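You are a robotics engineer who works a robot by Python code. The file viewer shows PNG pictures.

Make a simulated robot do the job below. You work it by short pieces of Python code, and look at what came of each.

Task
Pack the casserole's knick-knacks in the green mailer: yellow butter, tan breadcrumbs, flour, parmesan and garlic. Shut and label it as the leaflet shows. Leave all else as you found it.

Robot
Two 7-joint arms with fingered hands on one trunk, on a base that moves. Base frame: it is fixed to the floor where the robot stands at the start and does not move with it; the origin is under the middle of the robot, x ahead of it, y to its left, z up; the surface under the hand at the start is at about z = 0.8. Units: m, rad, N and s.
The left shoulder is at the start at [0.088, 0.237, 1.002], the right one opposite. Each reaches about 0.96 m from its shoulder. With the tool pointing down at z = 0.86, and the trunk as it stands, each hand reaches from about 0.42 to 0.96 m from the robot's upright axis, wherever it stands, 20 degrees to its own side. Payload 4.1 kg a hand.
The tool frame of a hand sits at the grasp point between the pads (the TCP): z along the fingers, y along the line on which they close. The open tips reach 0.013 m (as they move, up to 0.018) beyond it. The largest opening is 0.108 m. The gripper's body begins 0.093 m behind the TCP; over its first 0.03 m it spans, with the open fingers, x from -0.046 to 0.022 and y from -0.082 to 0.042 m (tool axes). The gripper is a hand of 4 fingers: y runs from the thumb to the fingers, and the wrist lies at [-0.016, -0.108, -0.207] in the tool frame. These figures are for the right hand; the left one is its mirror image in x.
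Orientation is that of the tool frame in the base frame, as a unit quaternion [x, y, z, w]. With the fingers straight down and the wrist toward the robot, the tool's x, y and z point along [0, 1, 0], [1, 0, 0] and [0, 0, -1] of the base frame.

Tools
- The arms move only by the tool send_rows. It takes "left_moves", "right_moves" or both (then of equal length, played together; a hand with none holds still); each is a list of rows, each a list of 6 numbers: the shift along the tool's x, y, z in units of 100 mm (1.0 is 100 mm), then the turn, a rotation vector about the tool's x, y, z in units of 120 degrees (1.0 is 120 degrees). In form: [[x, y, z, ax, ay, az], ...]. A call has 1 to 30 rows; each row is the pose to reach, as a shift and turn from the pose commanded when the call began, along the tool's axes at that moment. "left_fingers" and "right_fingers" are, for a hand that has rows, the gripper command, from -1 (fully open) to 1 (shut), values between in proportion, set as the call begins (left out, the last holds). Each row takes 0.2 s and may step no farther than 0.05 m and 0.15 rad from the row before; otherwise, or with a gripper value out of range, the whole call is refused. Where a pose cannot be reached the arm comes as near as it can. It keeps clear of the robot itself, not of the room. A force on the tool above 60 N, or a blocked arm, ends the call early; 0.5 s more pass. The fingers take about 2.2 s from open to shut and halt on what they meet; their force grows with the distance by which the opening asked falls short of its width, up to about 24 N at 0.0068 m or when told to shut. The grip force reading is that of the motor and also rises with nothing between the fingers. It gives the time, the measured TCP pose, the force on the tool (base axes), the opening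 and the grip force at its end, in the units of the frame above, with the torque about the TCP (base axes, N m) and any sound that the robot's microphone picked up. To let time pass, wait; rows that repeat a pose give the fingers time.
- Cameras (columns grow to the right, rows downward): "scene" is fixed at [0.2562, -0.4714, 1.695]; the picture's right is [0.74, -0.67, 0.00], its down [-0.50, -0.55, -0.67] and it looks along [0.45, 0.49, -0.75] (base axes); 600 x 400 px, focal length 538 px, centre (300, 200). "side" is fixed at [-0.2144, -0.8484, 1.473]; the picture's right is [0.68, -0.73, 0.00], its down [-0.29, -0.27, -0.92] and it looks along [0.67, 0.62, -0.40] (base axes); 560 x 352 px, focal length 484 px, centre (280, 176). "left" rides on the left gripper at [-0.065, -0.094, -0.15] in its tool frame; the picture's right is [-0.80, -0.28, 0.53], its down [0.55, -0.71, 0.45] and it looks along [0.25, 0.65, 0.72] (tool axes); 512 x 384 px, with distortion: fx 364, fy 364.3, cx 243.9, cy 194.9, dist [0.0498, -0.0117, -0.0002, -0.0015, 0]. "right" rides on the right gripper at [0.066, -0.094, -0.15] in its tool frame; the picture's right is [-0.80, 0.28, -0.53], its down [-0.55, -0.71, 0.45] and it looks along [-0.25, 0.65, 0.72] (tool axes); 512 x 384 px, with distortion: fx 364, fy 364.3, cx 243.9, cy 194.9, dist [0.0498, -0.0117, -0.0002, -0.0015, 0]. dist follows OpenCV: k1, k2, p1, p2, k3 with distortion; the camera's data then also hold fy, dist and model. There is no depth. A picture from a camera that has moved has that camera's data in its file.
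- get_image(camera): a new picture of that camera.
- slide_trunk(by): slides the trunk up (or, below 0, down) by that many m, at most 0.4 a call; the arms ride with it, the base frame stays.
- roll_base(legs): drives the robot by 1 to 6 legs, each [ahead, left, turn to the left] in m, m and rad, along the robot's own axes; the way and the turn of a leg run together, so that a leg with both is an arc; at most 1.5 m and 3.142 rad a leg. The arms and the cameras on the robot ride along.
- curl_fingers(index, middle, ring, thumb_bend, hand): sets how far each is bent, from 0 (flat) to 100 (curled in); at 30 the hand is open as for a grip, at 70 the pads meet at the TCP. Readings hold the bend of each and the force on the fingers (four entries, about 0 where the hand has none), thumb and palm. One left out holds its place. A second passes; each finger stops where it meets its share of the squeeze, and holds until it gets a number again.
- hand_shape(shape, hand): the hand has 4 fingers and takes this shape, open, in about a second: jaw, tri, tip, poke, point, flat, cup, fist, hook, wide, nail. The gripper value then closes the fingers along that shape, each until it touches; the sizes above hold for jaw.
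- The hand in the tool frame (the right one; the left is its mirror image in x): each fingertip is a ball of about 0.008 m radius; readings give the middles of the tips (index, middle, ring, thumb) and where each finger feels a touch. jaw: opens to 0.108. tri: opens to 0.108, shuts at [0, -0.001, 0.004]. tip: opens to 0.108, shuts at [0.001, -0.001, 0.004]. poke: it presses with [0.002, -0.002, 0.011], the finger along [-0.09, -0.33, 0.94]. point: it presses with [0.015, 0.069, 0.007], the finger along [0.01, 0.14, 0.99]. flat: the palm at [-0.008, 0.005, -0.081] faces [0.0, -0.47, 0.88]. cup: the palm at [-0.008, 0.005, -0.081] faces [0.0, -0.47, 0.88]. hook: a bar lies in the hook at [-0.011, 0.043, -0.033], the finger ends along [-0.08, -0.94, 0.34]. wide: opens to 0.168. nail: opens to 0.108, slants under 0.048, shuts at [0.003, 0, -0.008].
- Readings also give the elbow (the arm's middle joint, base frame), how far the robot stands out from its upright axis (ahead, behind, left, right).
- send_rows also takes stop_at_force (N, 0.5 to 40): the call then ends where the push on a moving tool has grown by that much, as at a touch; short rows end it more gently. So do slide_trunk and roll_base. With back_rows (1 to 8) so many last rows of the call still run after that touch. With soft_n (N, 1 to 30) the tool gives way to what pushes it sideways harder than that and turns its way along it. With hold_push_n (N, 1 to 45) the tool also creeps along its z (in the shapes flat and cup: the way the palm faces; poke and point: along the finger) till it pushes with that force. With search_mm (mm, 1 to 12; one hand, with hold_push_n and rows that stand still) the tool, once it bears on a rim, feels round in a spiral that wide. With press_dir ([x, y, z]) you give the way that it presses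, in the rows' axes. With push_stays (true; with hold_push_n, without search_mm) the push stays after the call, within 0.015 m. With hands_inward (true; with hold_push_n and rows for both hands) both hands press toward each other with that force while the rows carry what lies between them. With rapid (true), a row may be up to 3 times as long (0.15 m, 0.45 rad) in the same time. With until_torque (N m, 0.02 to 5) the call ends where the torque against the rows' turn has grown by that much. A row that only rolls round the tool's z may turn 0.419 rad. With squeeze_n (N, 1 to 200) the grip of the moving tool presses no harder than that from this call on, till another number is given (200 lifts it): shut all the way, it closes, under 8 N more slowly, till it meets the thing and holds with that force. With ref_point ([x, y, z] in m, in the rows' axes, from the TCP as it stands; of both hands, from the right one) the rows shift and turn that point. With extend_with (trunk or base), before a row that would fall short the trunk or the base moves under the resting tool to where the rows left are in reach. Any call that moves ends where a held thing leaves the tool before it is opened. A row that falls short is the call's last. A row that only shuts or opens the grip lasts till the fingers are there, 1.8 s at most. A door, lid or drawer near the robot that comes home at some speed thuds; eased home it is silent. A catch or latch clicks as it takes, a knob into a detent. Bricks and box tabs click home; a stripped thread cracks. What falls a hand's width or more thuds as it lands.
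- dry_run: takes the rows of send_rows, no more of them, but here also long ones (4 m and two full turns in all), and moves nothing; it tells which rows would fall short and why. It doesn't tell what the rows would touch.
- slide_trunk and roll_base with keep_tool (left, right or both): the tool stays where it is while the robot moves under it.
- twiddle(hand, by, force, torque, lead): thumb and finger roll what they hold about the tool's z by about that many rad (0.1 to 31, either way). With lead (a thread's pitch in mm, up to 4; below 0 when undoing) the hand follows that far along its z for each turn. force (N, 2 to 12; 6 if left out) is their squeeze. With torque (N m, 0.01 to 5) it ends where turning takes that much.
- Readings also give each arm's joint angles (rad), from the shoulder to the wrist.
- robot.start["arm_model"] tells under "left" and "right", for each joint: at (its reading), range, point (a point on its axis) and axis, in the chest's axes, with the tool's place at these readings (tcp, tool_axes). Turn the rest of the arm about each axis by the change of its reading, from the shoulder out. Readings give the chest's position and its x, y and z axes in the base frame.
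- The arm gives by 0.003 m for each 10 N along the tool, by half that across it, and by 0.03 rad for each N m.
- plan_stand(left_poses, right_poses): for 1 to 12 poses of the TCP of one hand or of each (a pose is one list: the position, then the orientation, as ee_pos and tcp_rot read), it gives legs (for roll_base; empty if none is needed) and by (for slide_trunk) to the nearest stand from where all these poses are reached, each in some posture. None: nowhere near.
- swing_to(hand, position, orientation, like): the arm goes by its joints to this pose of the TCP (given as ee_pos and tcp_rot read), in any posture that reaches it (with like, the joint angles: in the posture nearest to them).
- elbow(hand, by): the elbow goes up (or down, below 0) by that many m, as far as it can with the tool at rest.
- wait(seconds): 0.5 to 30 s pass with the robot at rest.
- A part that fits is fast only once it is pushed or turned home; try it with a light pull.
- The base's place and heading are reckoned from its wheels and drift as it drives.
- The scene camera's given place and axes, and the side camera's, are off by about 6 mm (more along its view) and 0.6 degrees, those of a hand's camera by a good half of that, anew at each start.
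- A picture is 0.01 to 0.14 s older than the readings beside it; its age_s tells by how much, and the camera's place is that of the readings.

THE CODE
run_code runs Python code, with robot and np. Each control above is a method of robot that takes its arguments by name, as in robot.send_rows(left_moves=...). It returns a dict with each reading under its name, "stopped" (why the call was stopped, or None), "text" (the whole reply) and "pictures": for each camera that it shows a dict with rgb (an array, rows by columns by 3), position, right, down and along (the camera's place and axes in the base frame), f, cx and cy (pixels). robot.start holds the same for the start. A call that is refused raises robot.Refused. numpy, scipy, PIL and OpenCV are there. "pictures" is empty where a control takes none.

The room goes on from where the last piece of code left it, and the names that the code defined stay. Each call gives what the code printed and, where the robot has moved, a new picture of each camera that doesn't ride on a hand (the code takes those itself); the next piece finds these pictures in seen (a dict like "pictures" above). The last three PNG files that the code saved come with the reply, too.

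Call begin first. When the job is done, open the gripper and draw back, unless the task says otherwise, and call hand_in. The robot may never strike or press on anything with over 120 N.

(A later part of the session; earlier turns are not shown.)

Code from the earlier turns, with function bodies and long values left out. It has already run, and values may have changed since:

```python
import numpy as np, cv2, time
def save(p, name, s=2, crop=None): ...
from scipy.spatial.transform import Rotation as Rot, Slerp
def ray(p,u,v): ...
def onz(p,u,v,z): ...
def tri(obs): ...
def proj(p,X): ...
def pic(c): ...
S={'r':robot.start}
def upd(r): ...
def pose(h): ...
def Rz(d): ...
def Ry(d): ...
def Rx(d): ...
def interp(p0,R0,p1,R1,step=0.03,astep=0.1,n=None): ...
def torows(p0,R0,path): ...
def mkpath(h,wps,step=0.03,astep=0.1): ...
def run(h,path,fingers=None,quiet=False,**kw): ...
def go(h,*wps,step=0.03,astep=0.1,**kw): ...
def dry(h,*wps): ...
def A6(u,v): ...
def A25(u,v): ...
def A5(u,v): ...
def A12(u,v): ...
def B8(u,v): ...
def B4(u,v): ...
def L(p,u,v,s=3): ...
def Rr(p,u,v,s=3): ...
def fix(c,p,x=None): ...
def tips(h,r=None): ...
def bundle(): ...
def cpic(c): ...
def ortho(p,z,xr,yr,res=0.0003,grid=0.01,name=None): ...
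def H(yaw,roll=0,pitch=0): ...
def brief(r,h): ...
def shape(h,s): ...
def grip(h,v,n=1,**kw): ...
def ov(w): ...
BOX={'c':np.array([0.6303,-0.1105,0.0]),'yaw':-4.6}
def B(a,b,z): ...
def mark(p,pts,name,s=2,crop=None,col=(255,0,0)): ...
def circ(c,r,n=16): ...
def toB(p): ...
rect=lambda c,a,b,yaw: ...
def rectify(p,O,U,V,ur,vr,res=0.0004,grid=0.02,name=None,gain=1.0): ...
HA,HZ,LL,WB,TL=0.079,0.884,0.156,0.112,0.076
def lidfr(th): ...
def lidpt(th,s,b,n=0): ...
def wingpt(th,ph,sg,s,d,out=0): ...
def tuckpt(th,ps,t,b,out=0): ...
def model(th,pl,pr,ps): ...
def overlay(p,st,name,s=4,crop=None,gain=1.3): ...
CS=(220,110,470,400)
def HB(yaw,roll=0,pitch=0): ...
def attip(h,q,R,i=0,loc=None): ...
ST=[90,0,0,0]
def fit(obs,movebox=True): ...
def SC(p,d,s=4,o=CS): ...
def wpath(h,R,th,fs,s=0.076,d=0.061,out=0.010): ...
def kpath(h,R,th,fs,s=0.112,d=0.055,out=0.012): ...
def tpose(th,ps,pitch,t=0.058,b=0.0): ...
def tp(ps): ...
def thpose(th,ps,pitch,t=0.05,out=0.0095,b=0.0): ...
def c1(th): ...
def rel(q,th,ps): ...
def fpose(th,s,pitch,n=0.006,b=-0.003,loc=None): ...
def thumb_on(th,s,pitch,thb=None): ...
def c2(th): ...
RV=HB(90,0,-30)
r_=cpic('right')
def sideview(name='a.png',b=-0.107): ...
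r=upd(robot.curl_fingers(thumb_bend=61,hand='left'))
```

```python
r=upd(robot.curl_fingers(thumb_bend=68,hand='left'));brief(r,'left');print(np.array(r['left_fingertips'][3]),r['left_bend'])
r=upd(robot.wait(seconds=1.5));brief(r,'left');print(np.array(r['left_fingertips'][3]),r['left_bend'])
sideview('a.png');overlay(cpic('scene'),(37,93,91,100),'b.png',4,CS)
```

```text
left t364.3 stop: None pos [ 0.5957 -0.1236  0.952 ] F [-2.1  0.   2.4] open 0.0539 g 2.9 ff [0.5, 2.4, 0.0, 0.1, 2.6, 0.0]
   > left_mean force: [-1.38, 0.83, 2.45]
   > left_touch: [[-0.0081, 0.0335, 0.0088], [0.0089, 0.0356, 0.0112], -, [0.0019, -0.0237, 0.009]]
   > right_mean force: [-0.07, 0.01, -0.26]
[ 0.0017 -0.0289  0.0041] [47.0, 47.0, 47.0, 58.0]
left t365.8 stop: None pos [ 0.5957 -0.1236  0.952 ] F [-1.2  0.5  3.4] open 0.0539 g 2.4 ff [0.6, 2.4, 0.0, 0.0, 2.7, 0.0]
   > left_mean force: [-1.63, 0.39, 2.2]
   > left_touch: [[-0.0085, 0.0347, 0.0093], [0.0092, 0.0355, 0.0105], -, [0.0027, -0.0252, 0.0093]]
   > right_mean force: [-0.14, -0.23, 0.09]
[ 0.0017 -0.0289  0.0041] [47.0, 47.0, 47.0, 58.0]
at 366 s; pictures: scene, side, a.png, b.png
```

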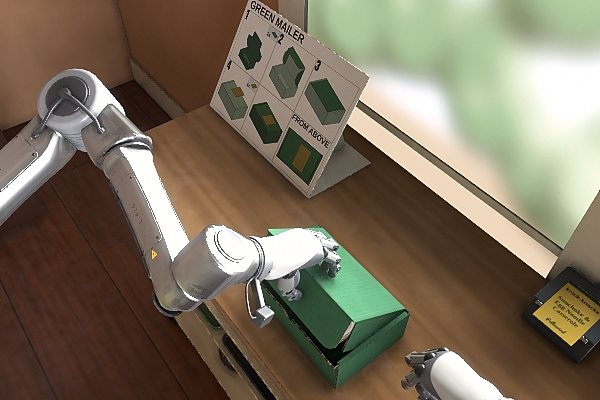

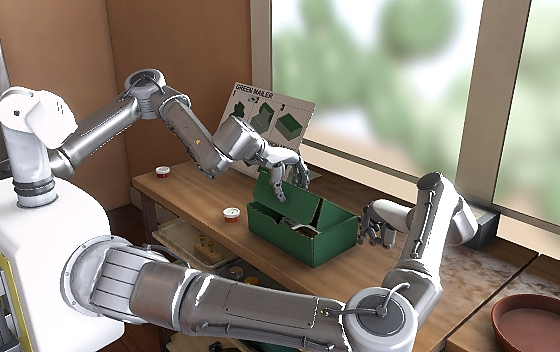

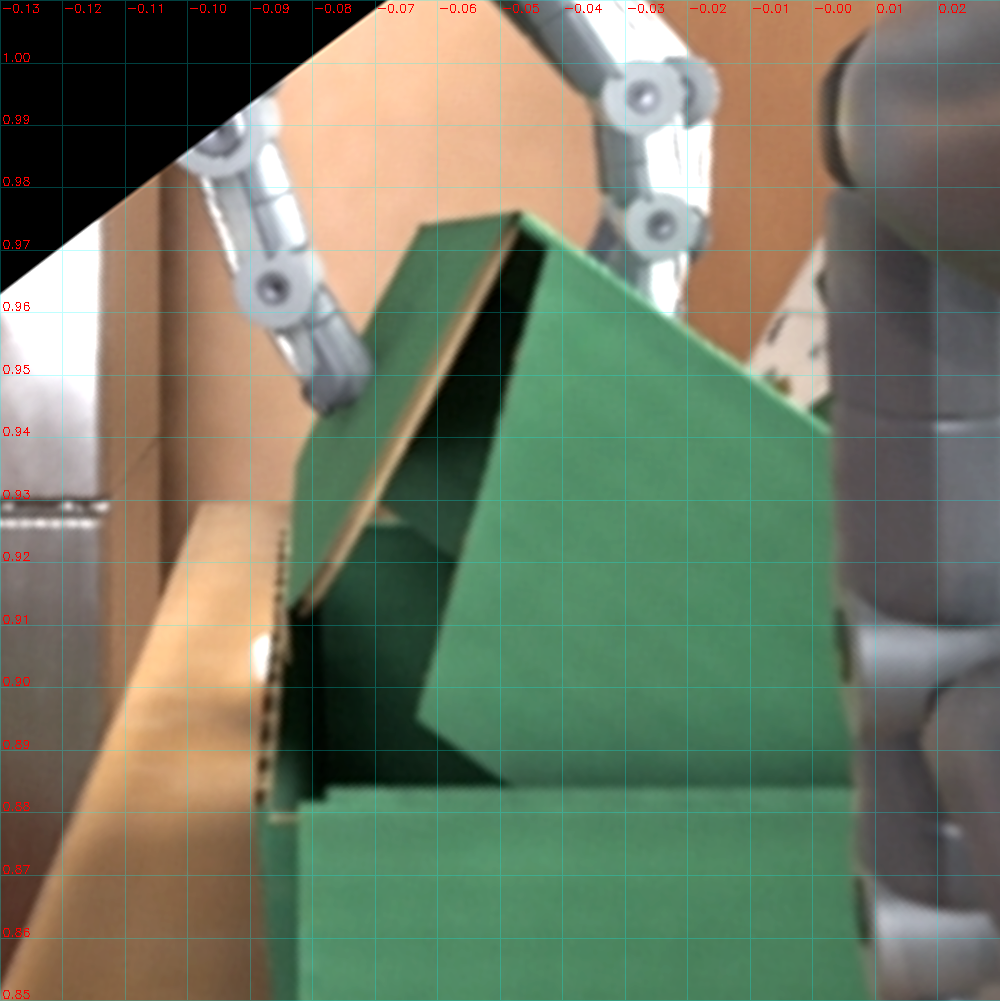

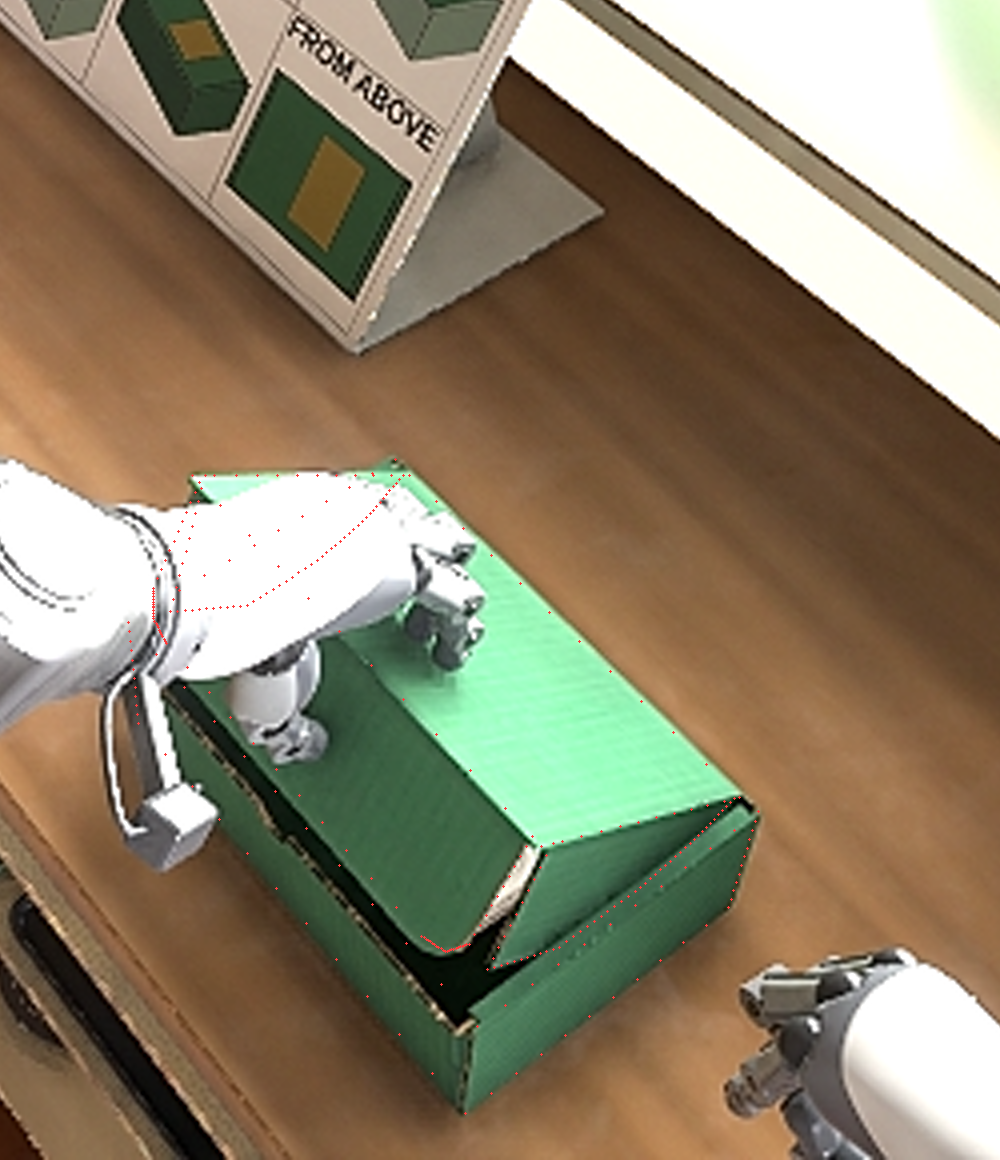

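```python
for k in range(2):
    r=upd(robot.curl_fingers(thumb_bend=70,hand='left'));brief(r,'left');print(np.array(r['left_fingertips'][3]),r['left_bend'])
sideview('a.png');overlay(cpic('scene'),(37,93,91,104),'b.png',4,CS)
```

```text
left t366.7 stop: None pos [ 0.5956 -0.1236  0.952 ] F [-2.3  0.7  2.5] open 0.0525 g 2.8 ff [0.6, 2.5, 0.0, 0.1, 3.0, 0.0]
   > left_mean force: [-1.81, 0.7, 2.82]
   > left_touch: [[-0.0088, 0.0342, 0.0096], [0.0096, 0.0364, 0.0109], -, [0.0026, -0.022, 0.0082]]
   > right_mean force: [-0.1, 0.22, 0.1]
[ 0.0021 -0.0267  0.0045] [46.0, 47.0, 47.0, 60.0]
left t367.6 stop: None pos [ 0.5956 -0.1236  0.9521] F [-1.9  0.4  2.5] open 0.0508 g 3.4 ff [0.8, 2.8, 0.1, 0.0, 3.3, 0.1]
   > left_mean force: [-1.65, 0.5, 2.68]
   > left_touch: [[-0.009, 0.0346, 0.009], [0.0091, 0.0359, 0.011], -, [0.0023, -0.0202, 0.0082]]
   > right_mean force: [-0.08, -0.02, 0.02]
[ 0.0032 -0.0258  0.005 ] [46.0, 47.0, 47.0, 61.0]
at 368 s; pictures: scene, side, a.png, b.png
```

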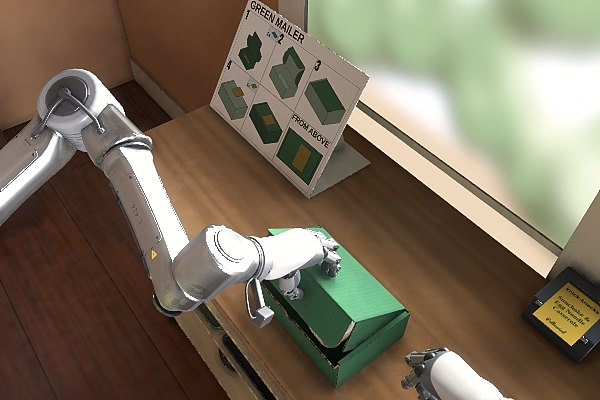

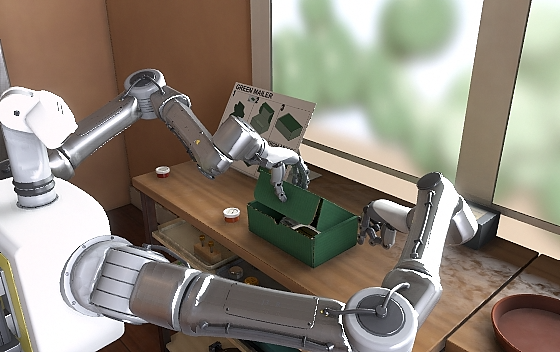

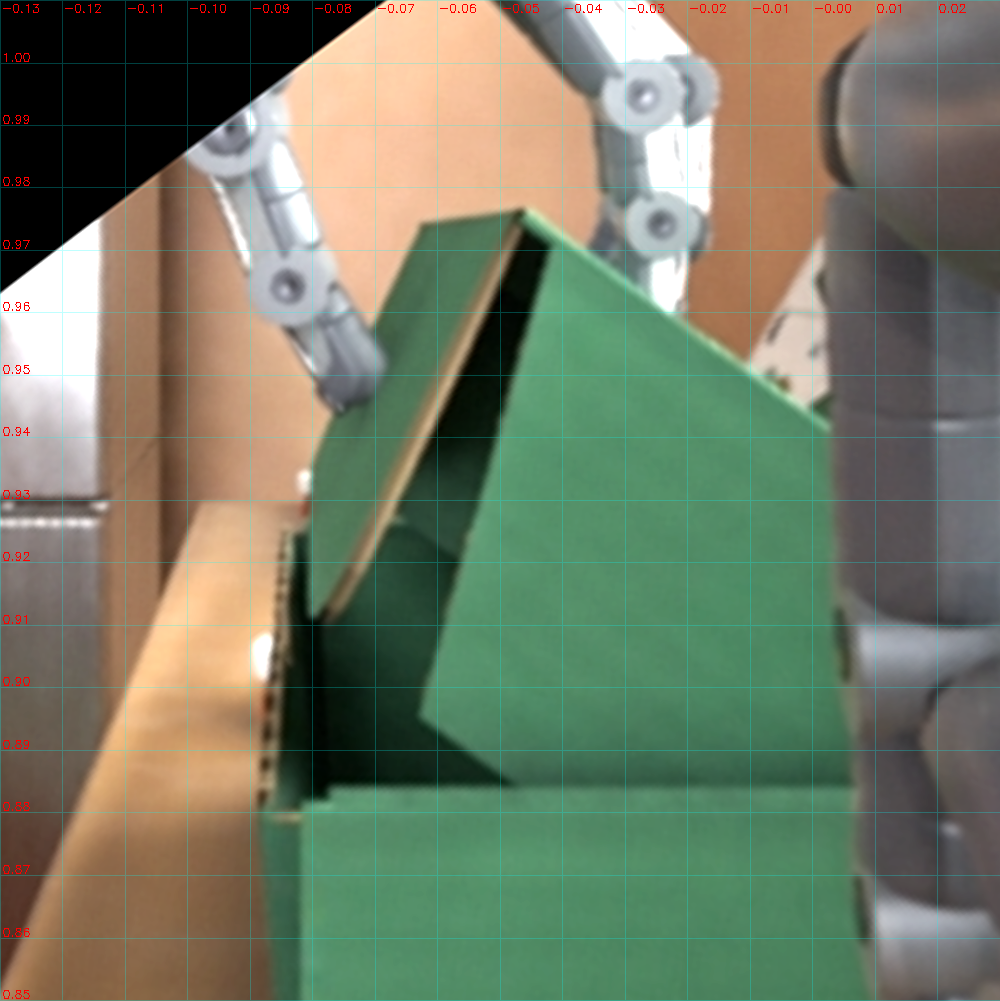

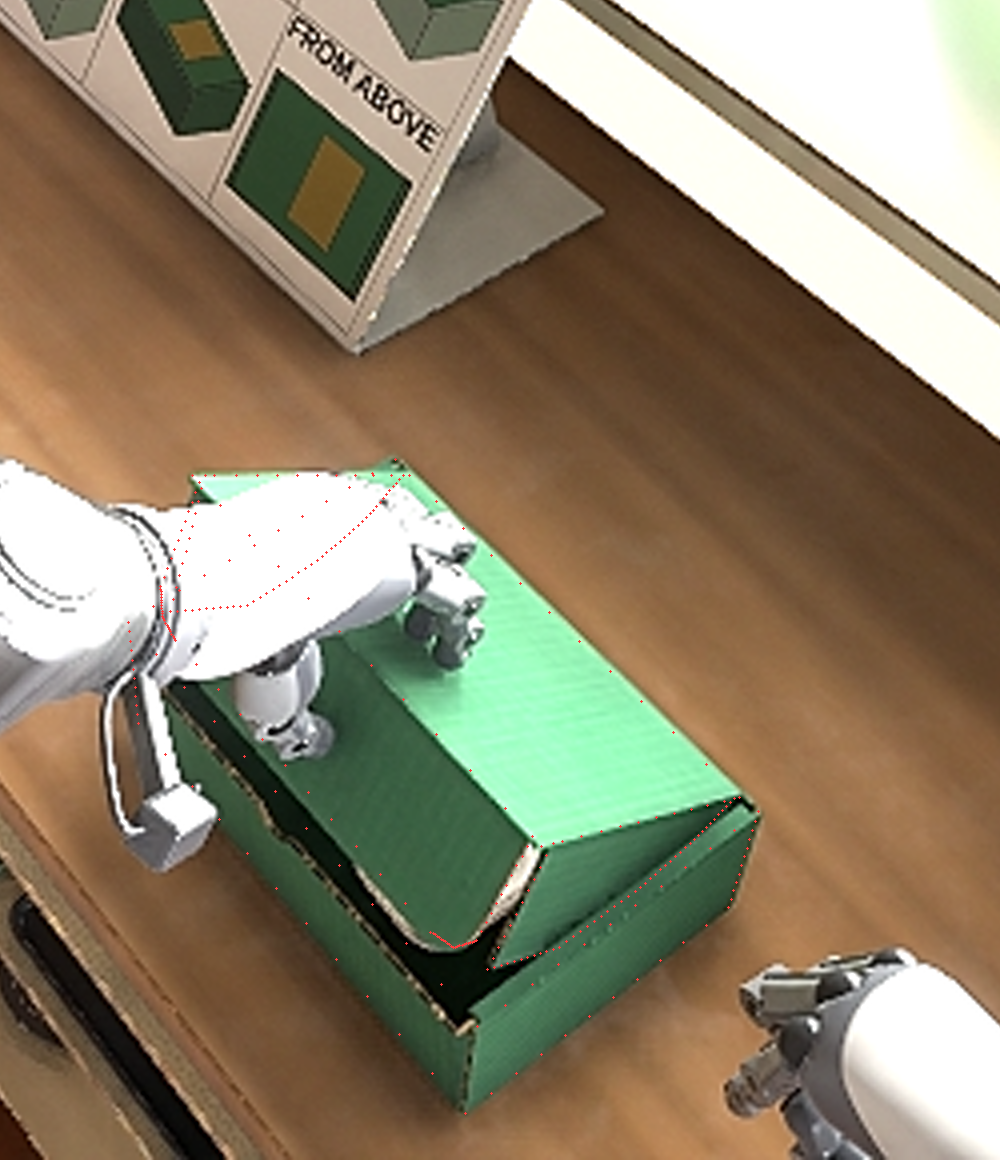

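```python
def hinge_path(h,deg,n):
    p,R=pose(h);O=B(HA,0,HZ);ax=Rz(BOX['yaw']).apply([0,-1,0])
    out=[]
    for k in range(1,n+1):
        Q=Rot.from_rotvec(ax*np.radians(deg)*k/n);out.append((O+Q.apply(p-O),Q*R))
    return out
pp=hinge_path('left',8,8);print(toB(pose('left')[0]),toB(pp[-1][0]))
r=run('left',pp,stop_at_force=4)
sideview('a.png');overlay(cpic('scene'),(29,93,91,102),'b.png',4,CS)
```

```text
[-0.0462 -0.0058  0.9521] [-0.0544 -0.0058  0.934 ]
left t369.6 stop: None pos [ 0.5864 -0.1243  0.9337] F [-1.   1.8  1.6] open 0.0499 g 2.5 ff [0.9, 2.6, 0.0, 0.0, 2.4, 0.1]
   > left_touch: [[-0.0081, 0.0345, 0.0094], [0.0091, 0.0377, 0.0105], -, [0.002, -0.0193, 0.0085]]
   > left joints allow a turn about the tool's z of: [1.396, -1.222]
at 370 s; pictures: scene, side, a.png, b.png
```

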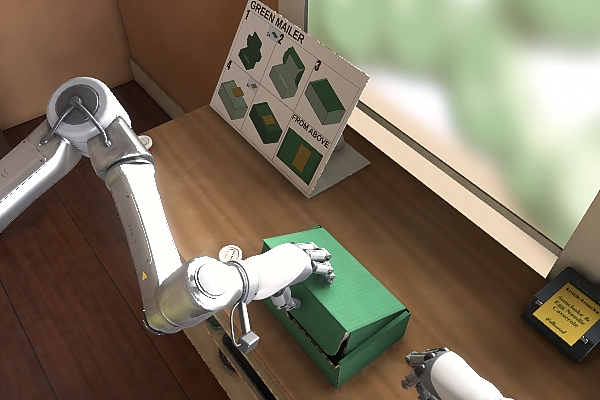

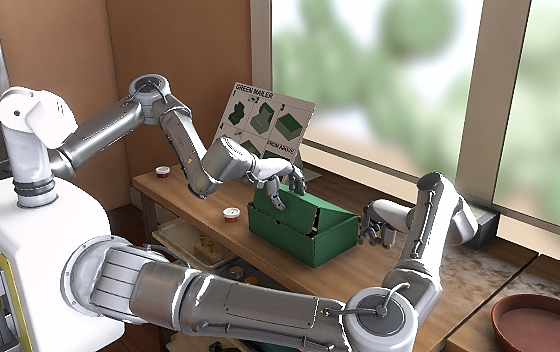

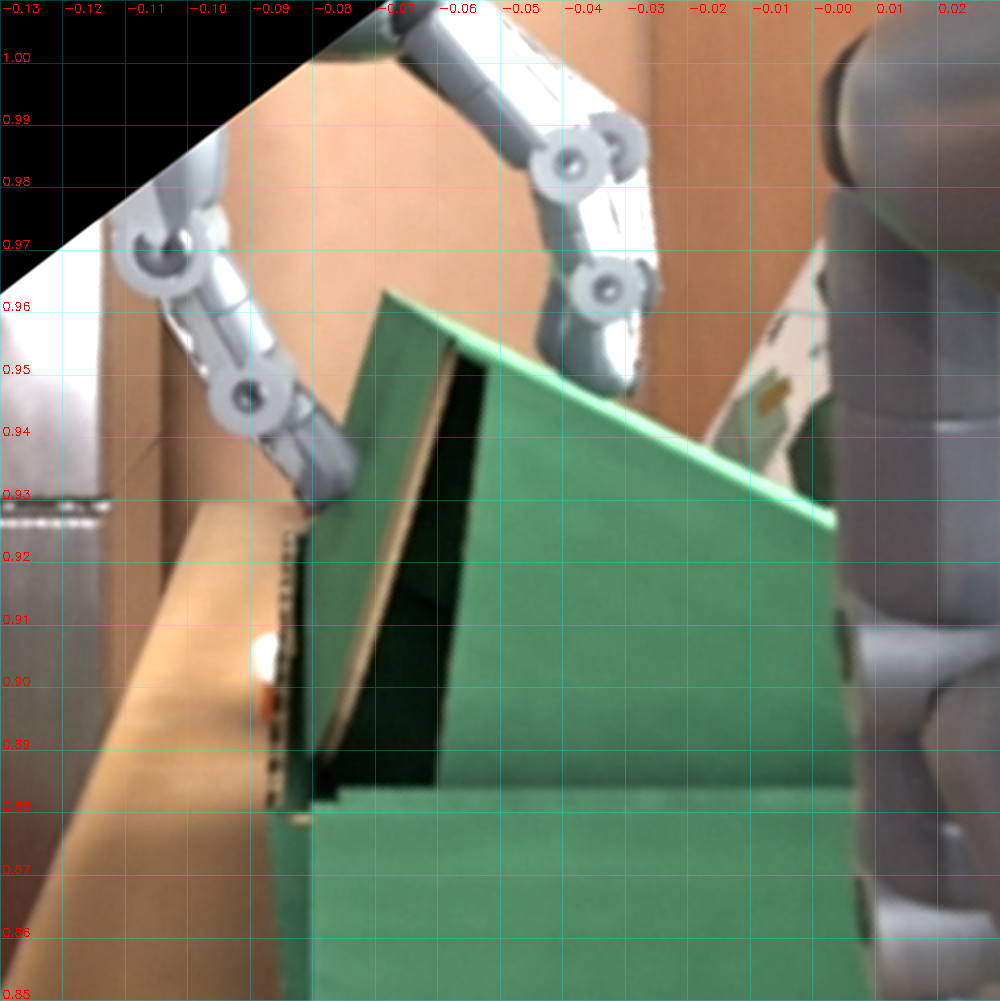

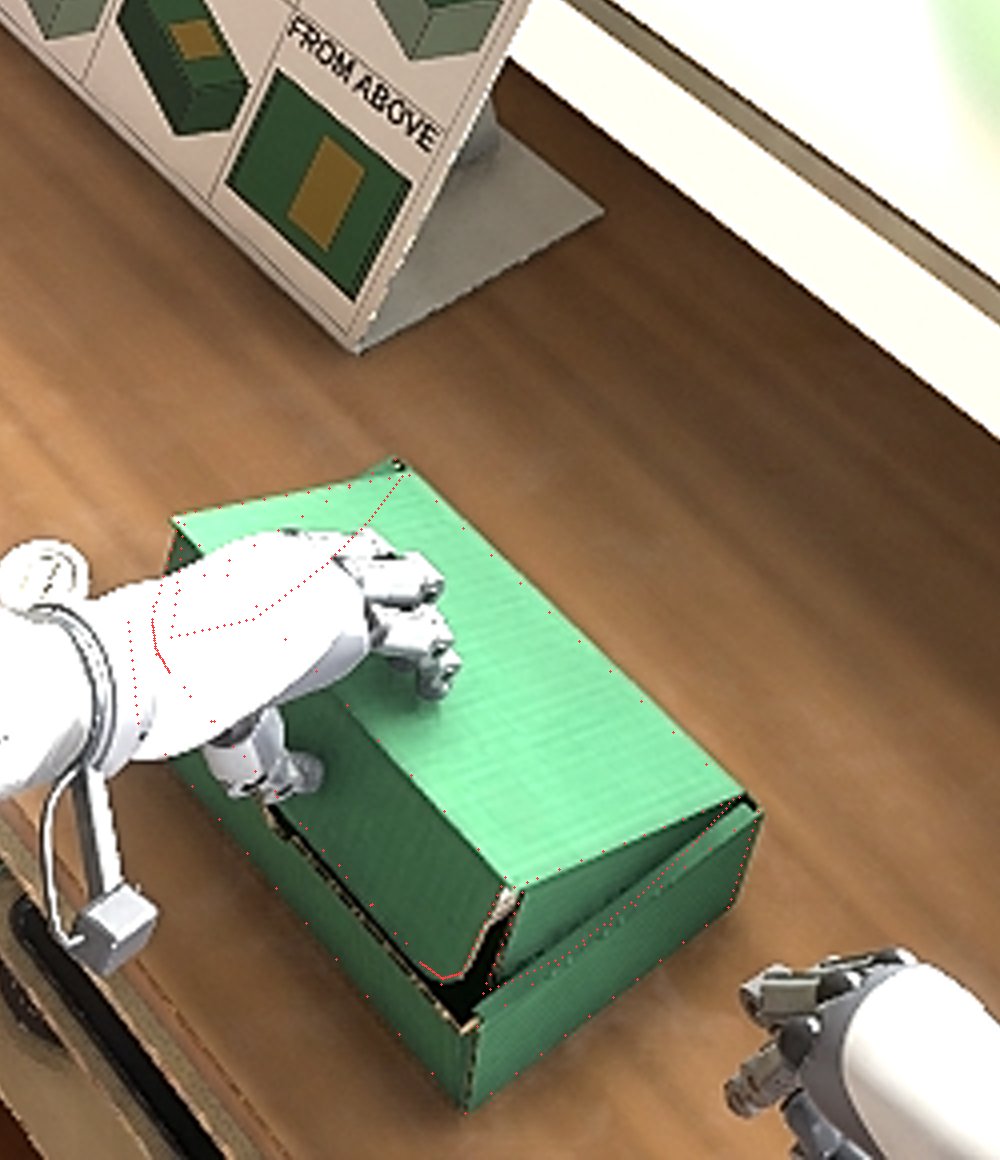

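```python
r=run('left',hinge_path('left',8,10),stop_at_force=4)
print([toB(q) for q in tips('left')])
sideview('a.png');overlay(cpic('scene'),(21,93,91,102),'b.png',4,CS)
```

```text
left t372.0 stop: None pos [ 0.5843 -0.123   0.9142] F [-1.8  0.2  1.7] open 0.049 g 3.2 ff [0.8, 2.3, 0.1, 0.0, 3.2, 0.0]
   > left_touch: [[-0.0077, 0.0347, 0.0091], [0.0094, 0.0361, 0.0105], -, [0.0028, -0.0185, 0.0089]]
   > left joints allow a turn about the tool's z of: [2.793, -1.047]
[array([-0.0204, -0.014 ,  0.9293]), array([-0.0217,  0.0038,  0.9296]), array([-0.0239,  0.0199,  0.933 ]), array([-0.0763, -0.0036,  0.8988])]
at 372 s; pictures: scene, side, a.png, b.png
```

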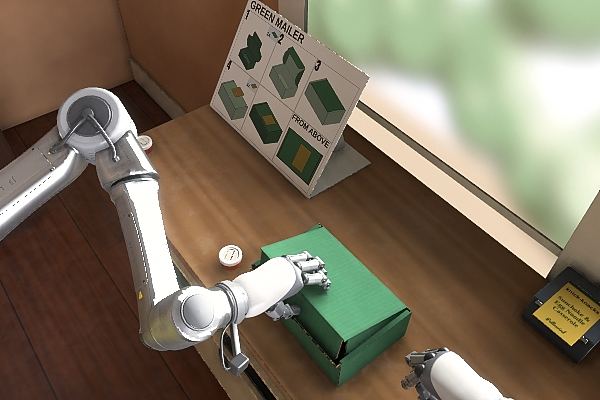

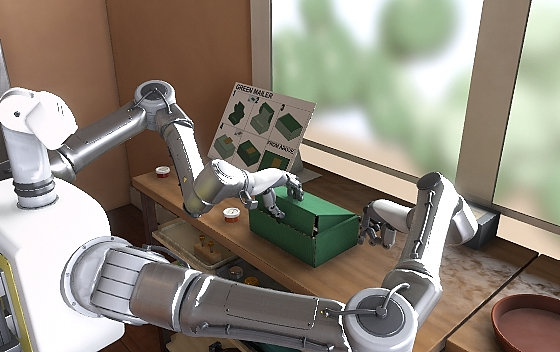

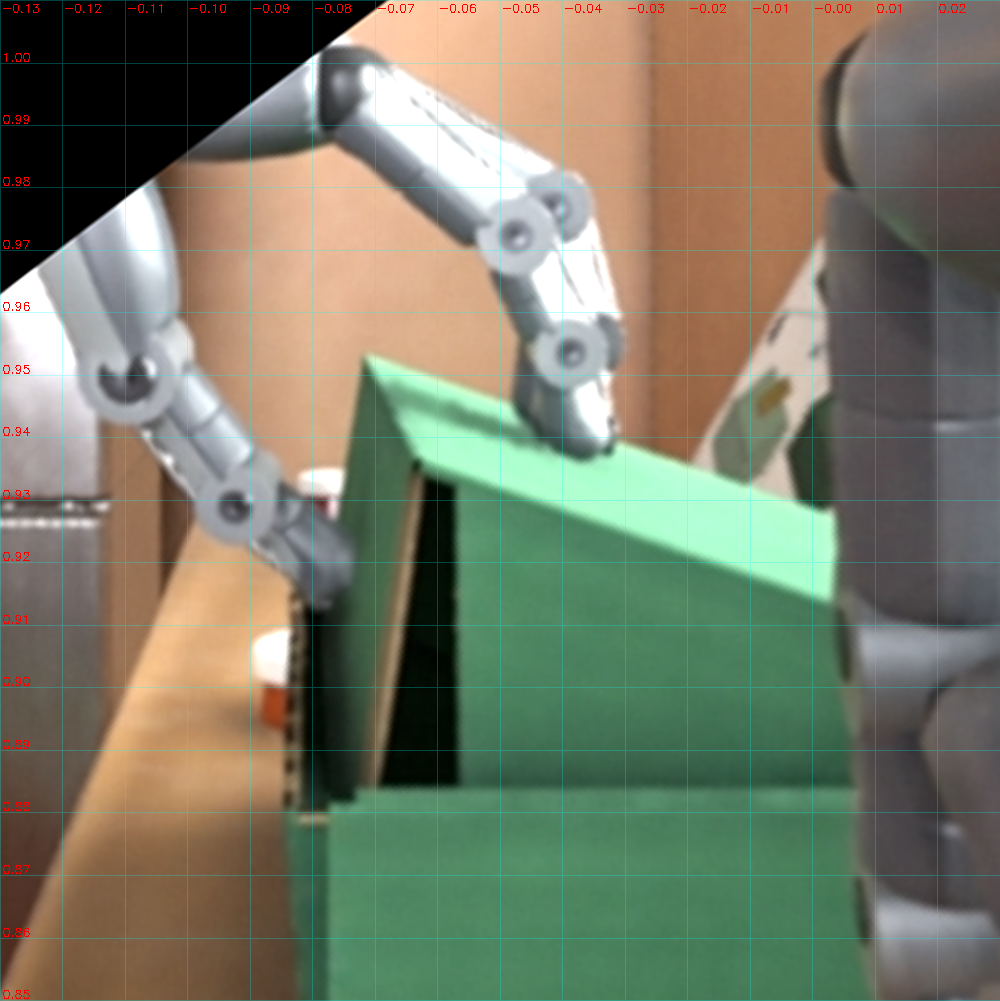

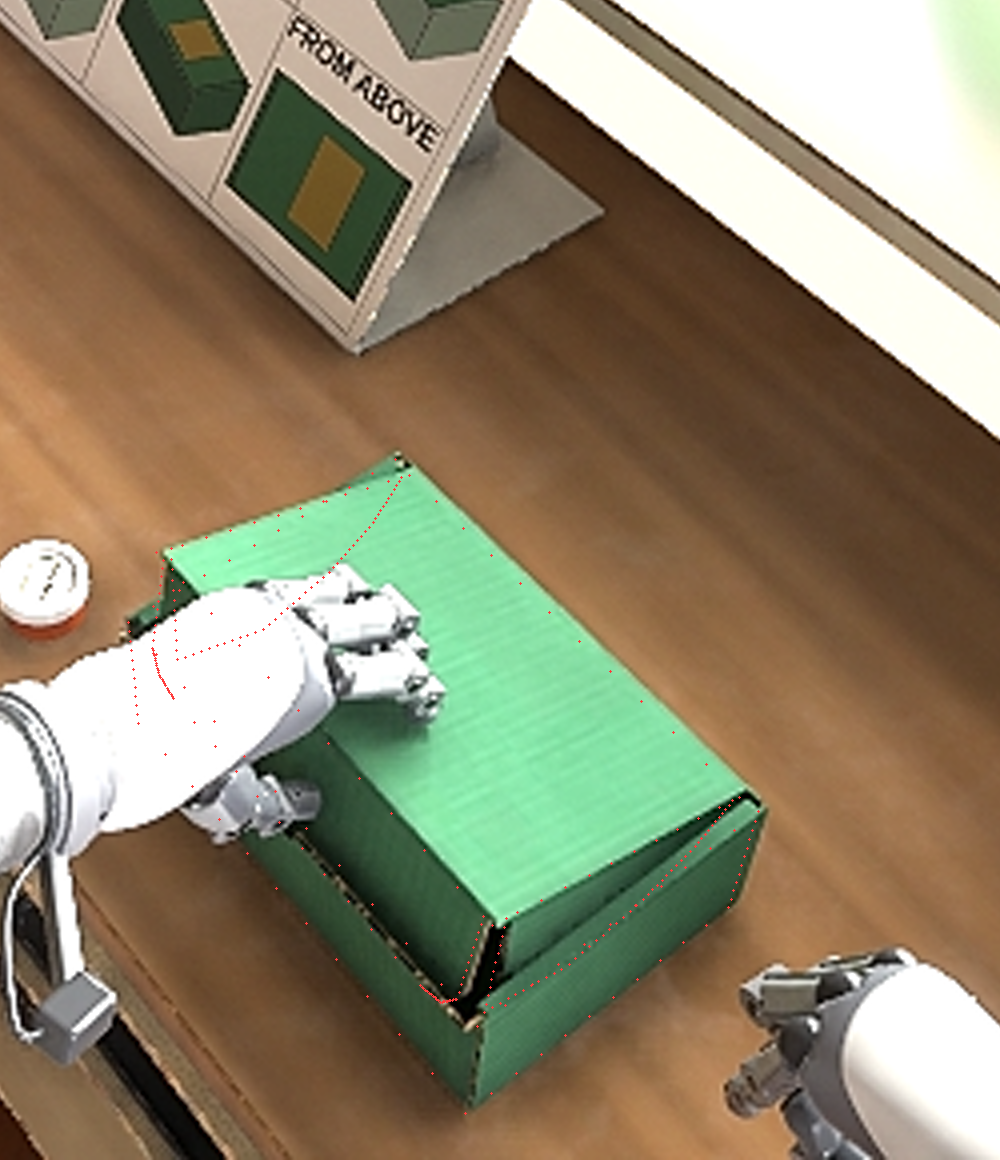

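```python
r=upd(robot.curl_fingers(thumb_bend=52,hand='left'));brief(r,'left');print([toB(q) for q in tips('left')],r['left_bend'])
BOX['c']=BOX['c']+Rz(BOX['yaw']).apply([0.0045,0,0])
FIN=np.mean(S['r']['left_fingertips'][:2],0)
p,R=pose('left');O=p+R.apply(FIN);ax=Rz(BOX['yaw']).apply([0,1,0])
pp=[]
for k in range(1,7):
    Q=Rot.from_rotvec(ax*np.radians(18)*k/6);pp.append((O+Q.apply(p-O),Q*R))
r=run('left',pp,stop_at_force=5)
r=upd(robot.curl_fingers(thumb_bend=32,hand='left'));brief(r,'left');print([toB(q) for q in tips('left')],r['left_bend'])
sideview('a.png');overlay(cpic('scene'),(21,93,91,100),'b.png',4,CS)
```

```text
left t373.3 stop: None pos [ 0.5845 -0.1229  0.9137] F [-0.1  0.2  0.8] open 0.0636 g 0.0 ff [0.1, 0.3, 0.2, 0.0, 0.0, 0.1]
   > left_mean force: [-0.34, 0.07, 0.66]
   > right_mean force: [0.19, -0.23, -0.04]
[array([-0.0203, -0.0139,  0.9293]), array([-0.0209,  0.0038,  0.9295]), array([-0.0236,  0.02  ,  0.9323]), array([-0.0885, -0.0018,  0.8929])] [46.0, 46.0, 47.0, 46.0]
left t374.9 stop: None pos [ 0.5805 -0.1231  0.9251] F [1.3 0.7 1. ] open 0.063 g 1.4 ff [0.0, 1.5, 0.0, 0.1, 0.0, 0.0]
   > left_touch: [-, [0.0093, 0.0411, 0.0136], -, -]
   > left joints allow a turn about the tool's z of: [4.363, -1.396]
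left t376.2 stop: None pos [ 0.5804 -0.1231  0.9251] F [0.7 0.3 0.5] open 0.0795 g 0.2 ff [0.1, 0.9, 0.1, 0.0, 0.0, 0.0]
   > left_mean force: [0.67, -0.02, 0.67]
   > left_touch: [-, [0.008, 0.041, 0.0145], -, -]
   > right_mean force: [0.09, -0.03, -0.02]
[array([-0.0259, -0.0144,  0.9289]), array([-0.0249,  0.0035,  0.9288]), array([-0.0282,  0.0195,  0.9328]), array([-0.1178,  0.    ,  0.9121])] [46.0, 45.0, 47.0, 35.0]
at 376 s; pictures: scene, side, a.png, b.png
```

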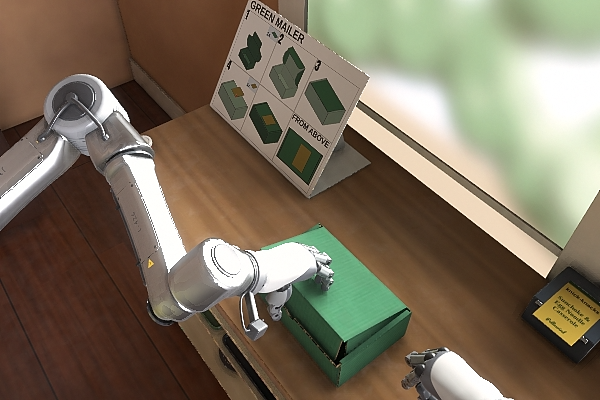

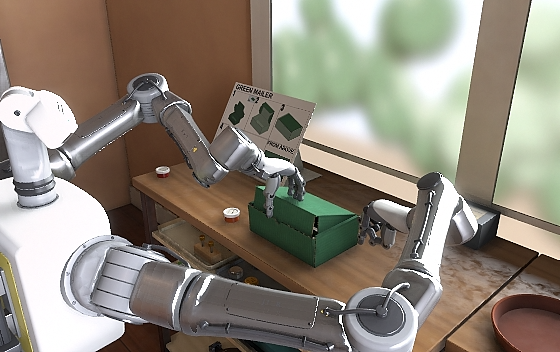

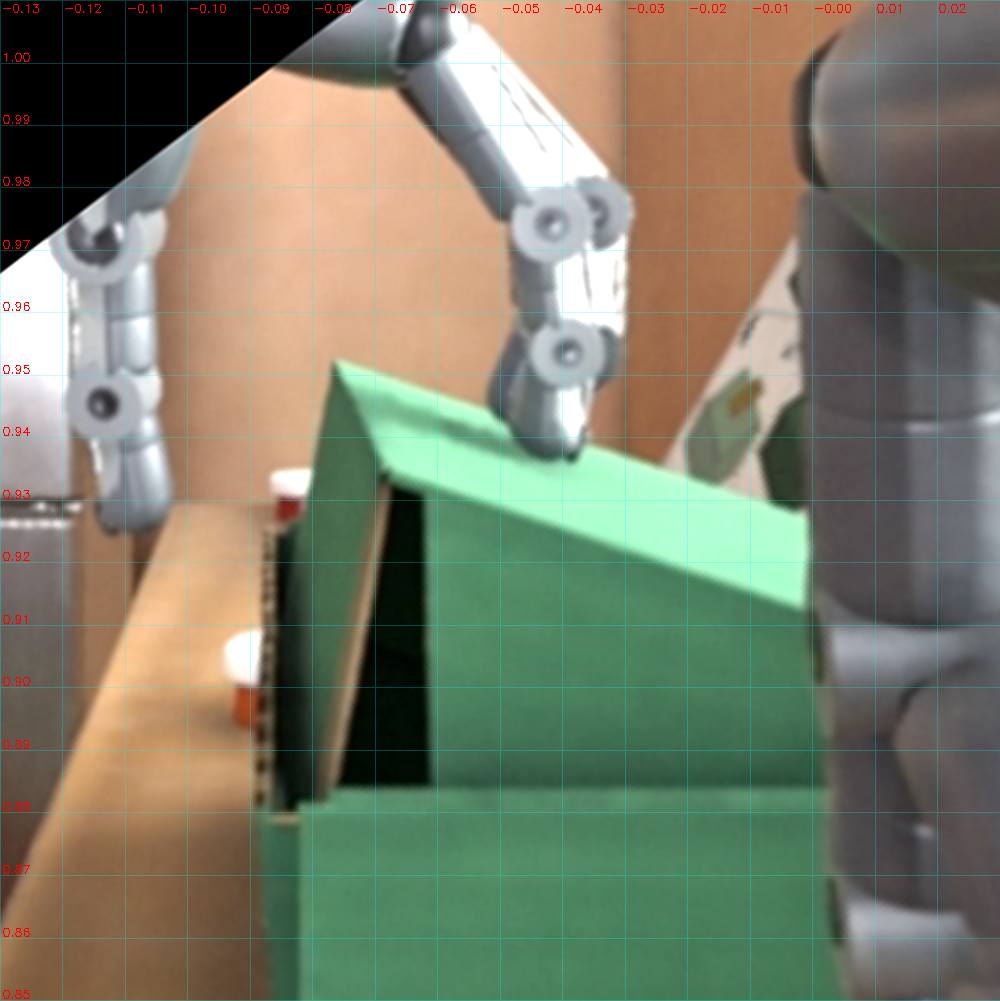

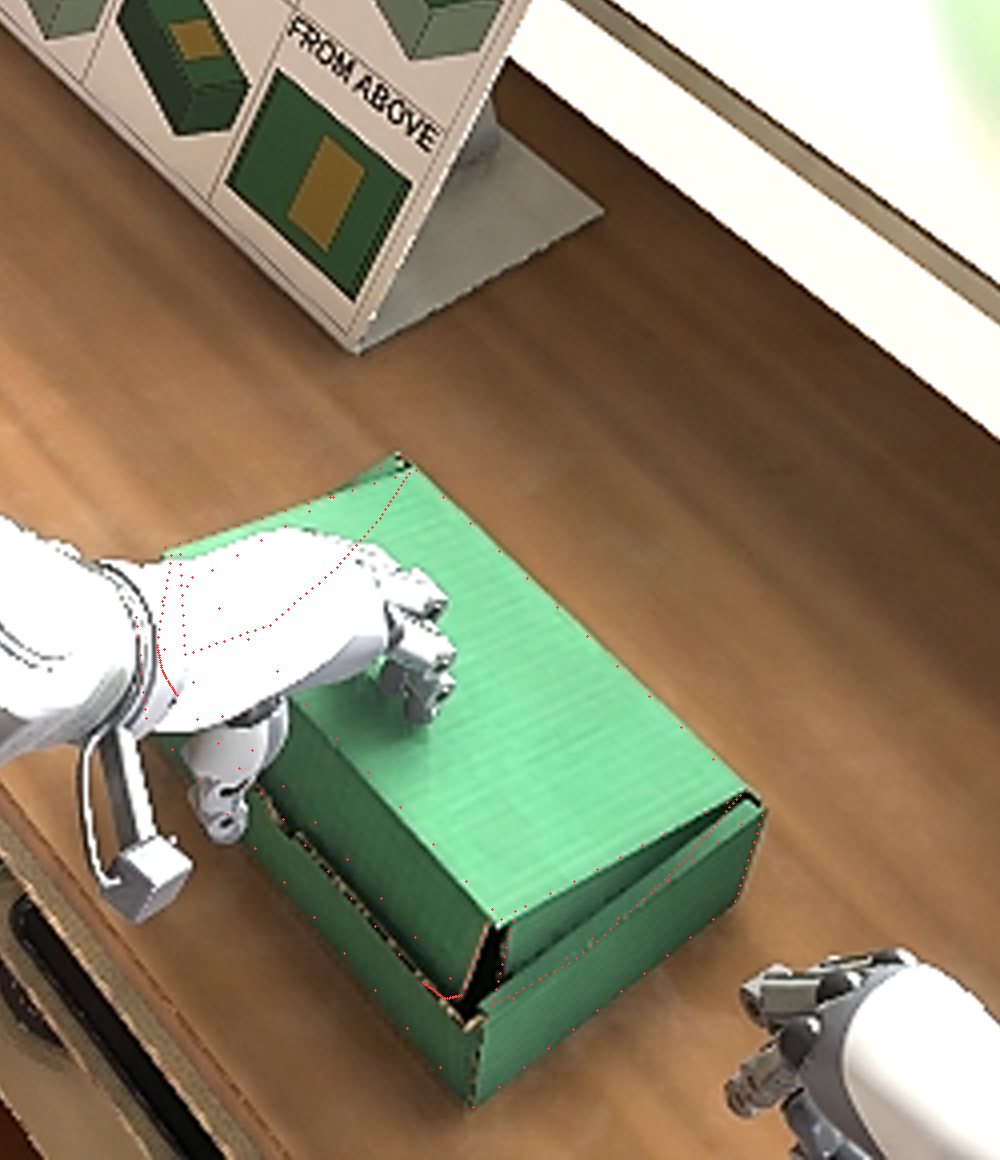

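```python
FIN=np.mean(S['r']['left_fingertips'][:2],0)
q=pose('left')[0]+pose('left')[1].apply(FIN);print(rel(q,19.5,100))
pp=[fpose(th,np.interp(th,[0,19.5],[0.118,0.113]),-11,n=0.0075,b=-0.005) for th in np.arange(18.5,3.9,-1)]
r=run('left',pp,stop_at_force=8)
print([toB(q) for q in tips('left')])
sideview('a.png');overlay(cpic('scene'),(4,93,91,90),'b.png',4,CS)
```

```text
{'s': np.float64(0.1134), 'n': np.float64(0.0074), 't': np.float64(0.0001), 'o': np.float64(-0.0433)}
left t379.6 stop: None pos [ 0.5678 -0.1198  0.8994] F [0.9 0.1 2.1] open 0.0842 g 0.8 ff [0.1, 1.6, 0.1, 0.0, 0.0, 0.0]
   > left_touch: [-, [0.0099, 0.0405, 0.0142], -, -]
   > left joints allow a turn about the tool's z of: [4.538, -1.222]
[array([-0.0387, -0.0122,  0.9026]), array([-0.0377,  0.0057,  0.9027]), array([-0.0409,  0.0217,  0.9068]), array([-0.1347,  0.0026,  0.8875])]
at 380 s; pictures: scene, side, a.png, b.png
```

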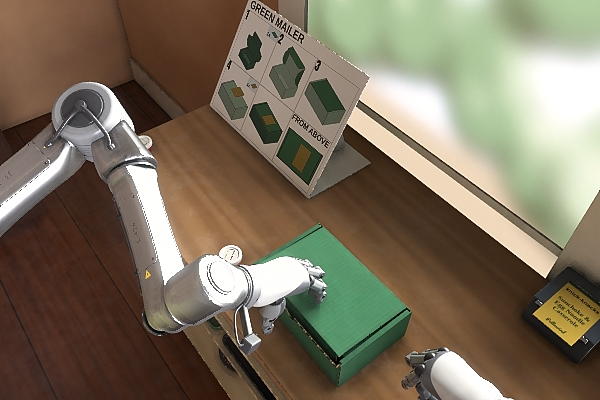

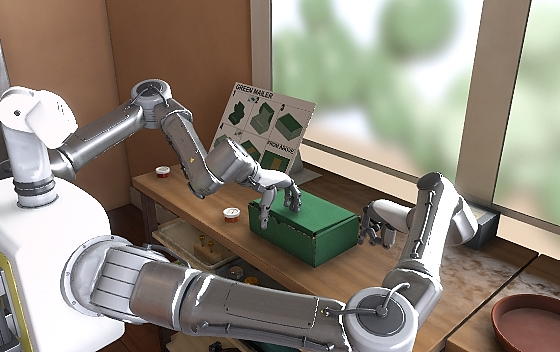

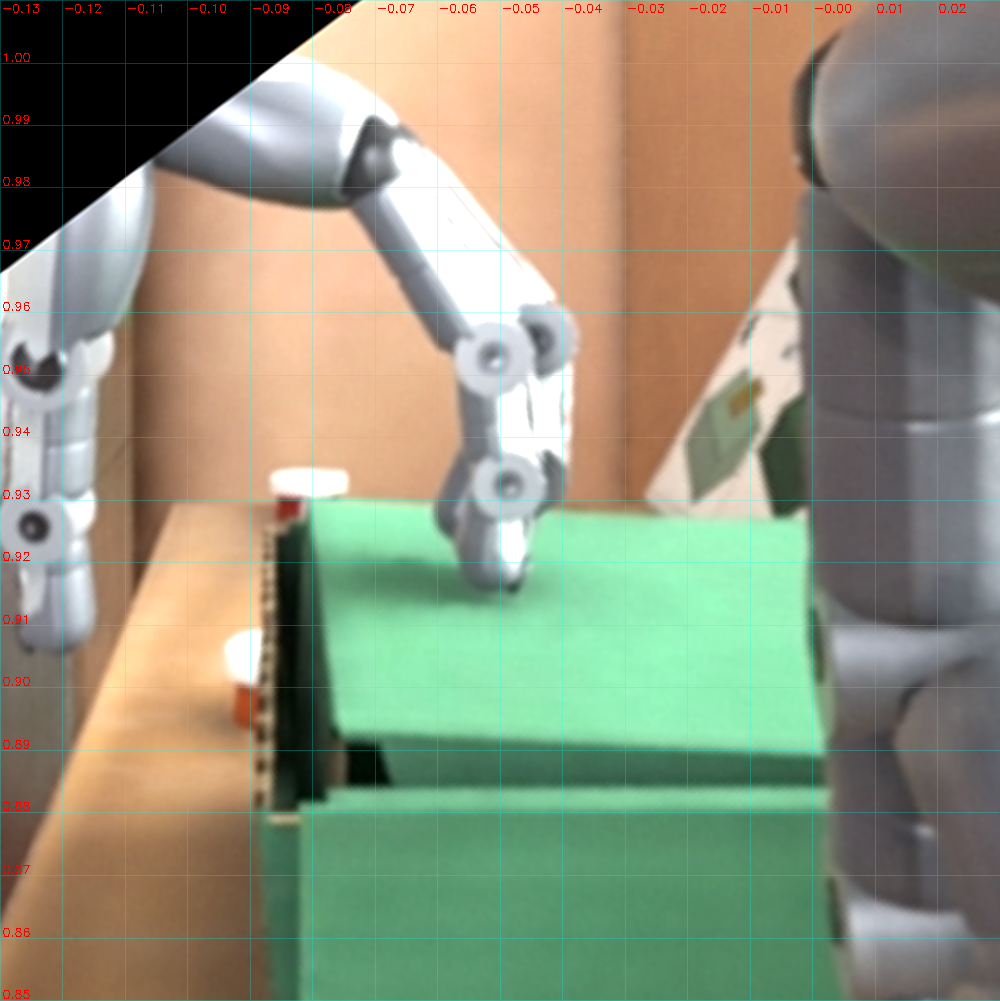

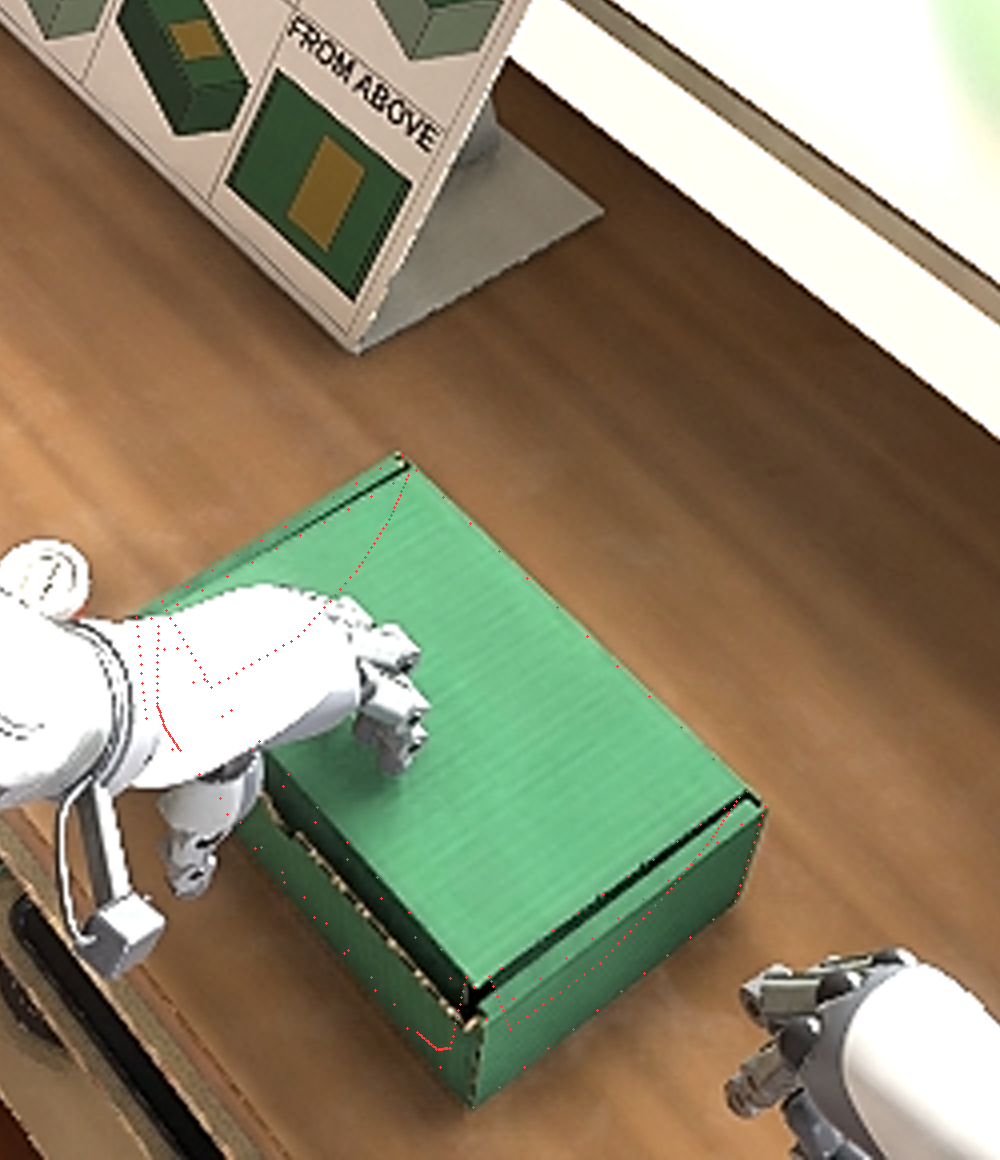

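```python
p,R=pose('left')
r=go('left',p+[0,0,-0.012],step=0.001,stop_at_force=6)
print([toB(q) for q in tips('left')])
sideview('a.png');overlay(cpic('scene'),(0,93,91,90),'b.png',4,CS)
```

```text
left t382.5 stop: None pos [ 0.5662 -0.1212  0.888 ] F [-0.5  0.3  5. ] open 0.0842 g 2.4 ff [0.0, 4.7, 0.1, 0.0, 0.0, 0.1]
   > left_touch: [-, [0.0113, 0.0398, 0.0131], -, -]
   > left joints allow a turn about the tool's z of: [1.396, -1.222]
[array([-0.0402, -0.0138,  0.8915]), array([-0.0392,  0.0038,  0.8917]), array([-0.0424,  0.0201,  0.8955]), array([-0.1361,  0.0012,  0.8758])]
at 383 s; pictures: scene, side, a.png, b.png
```

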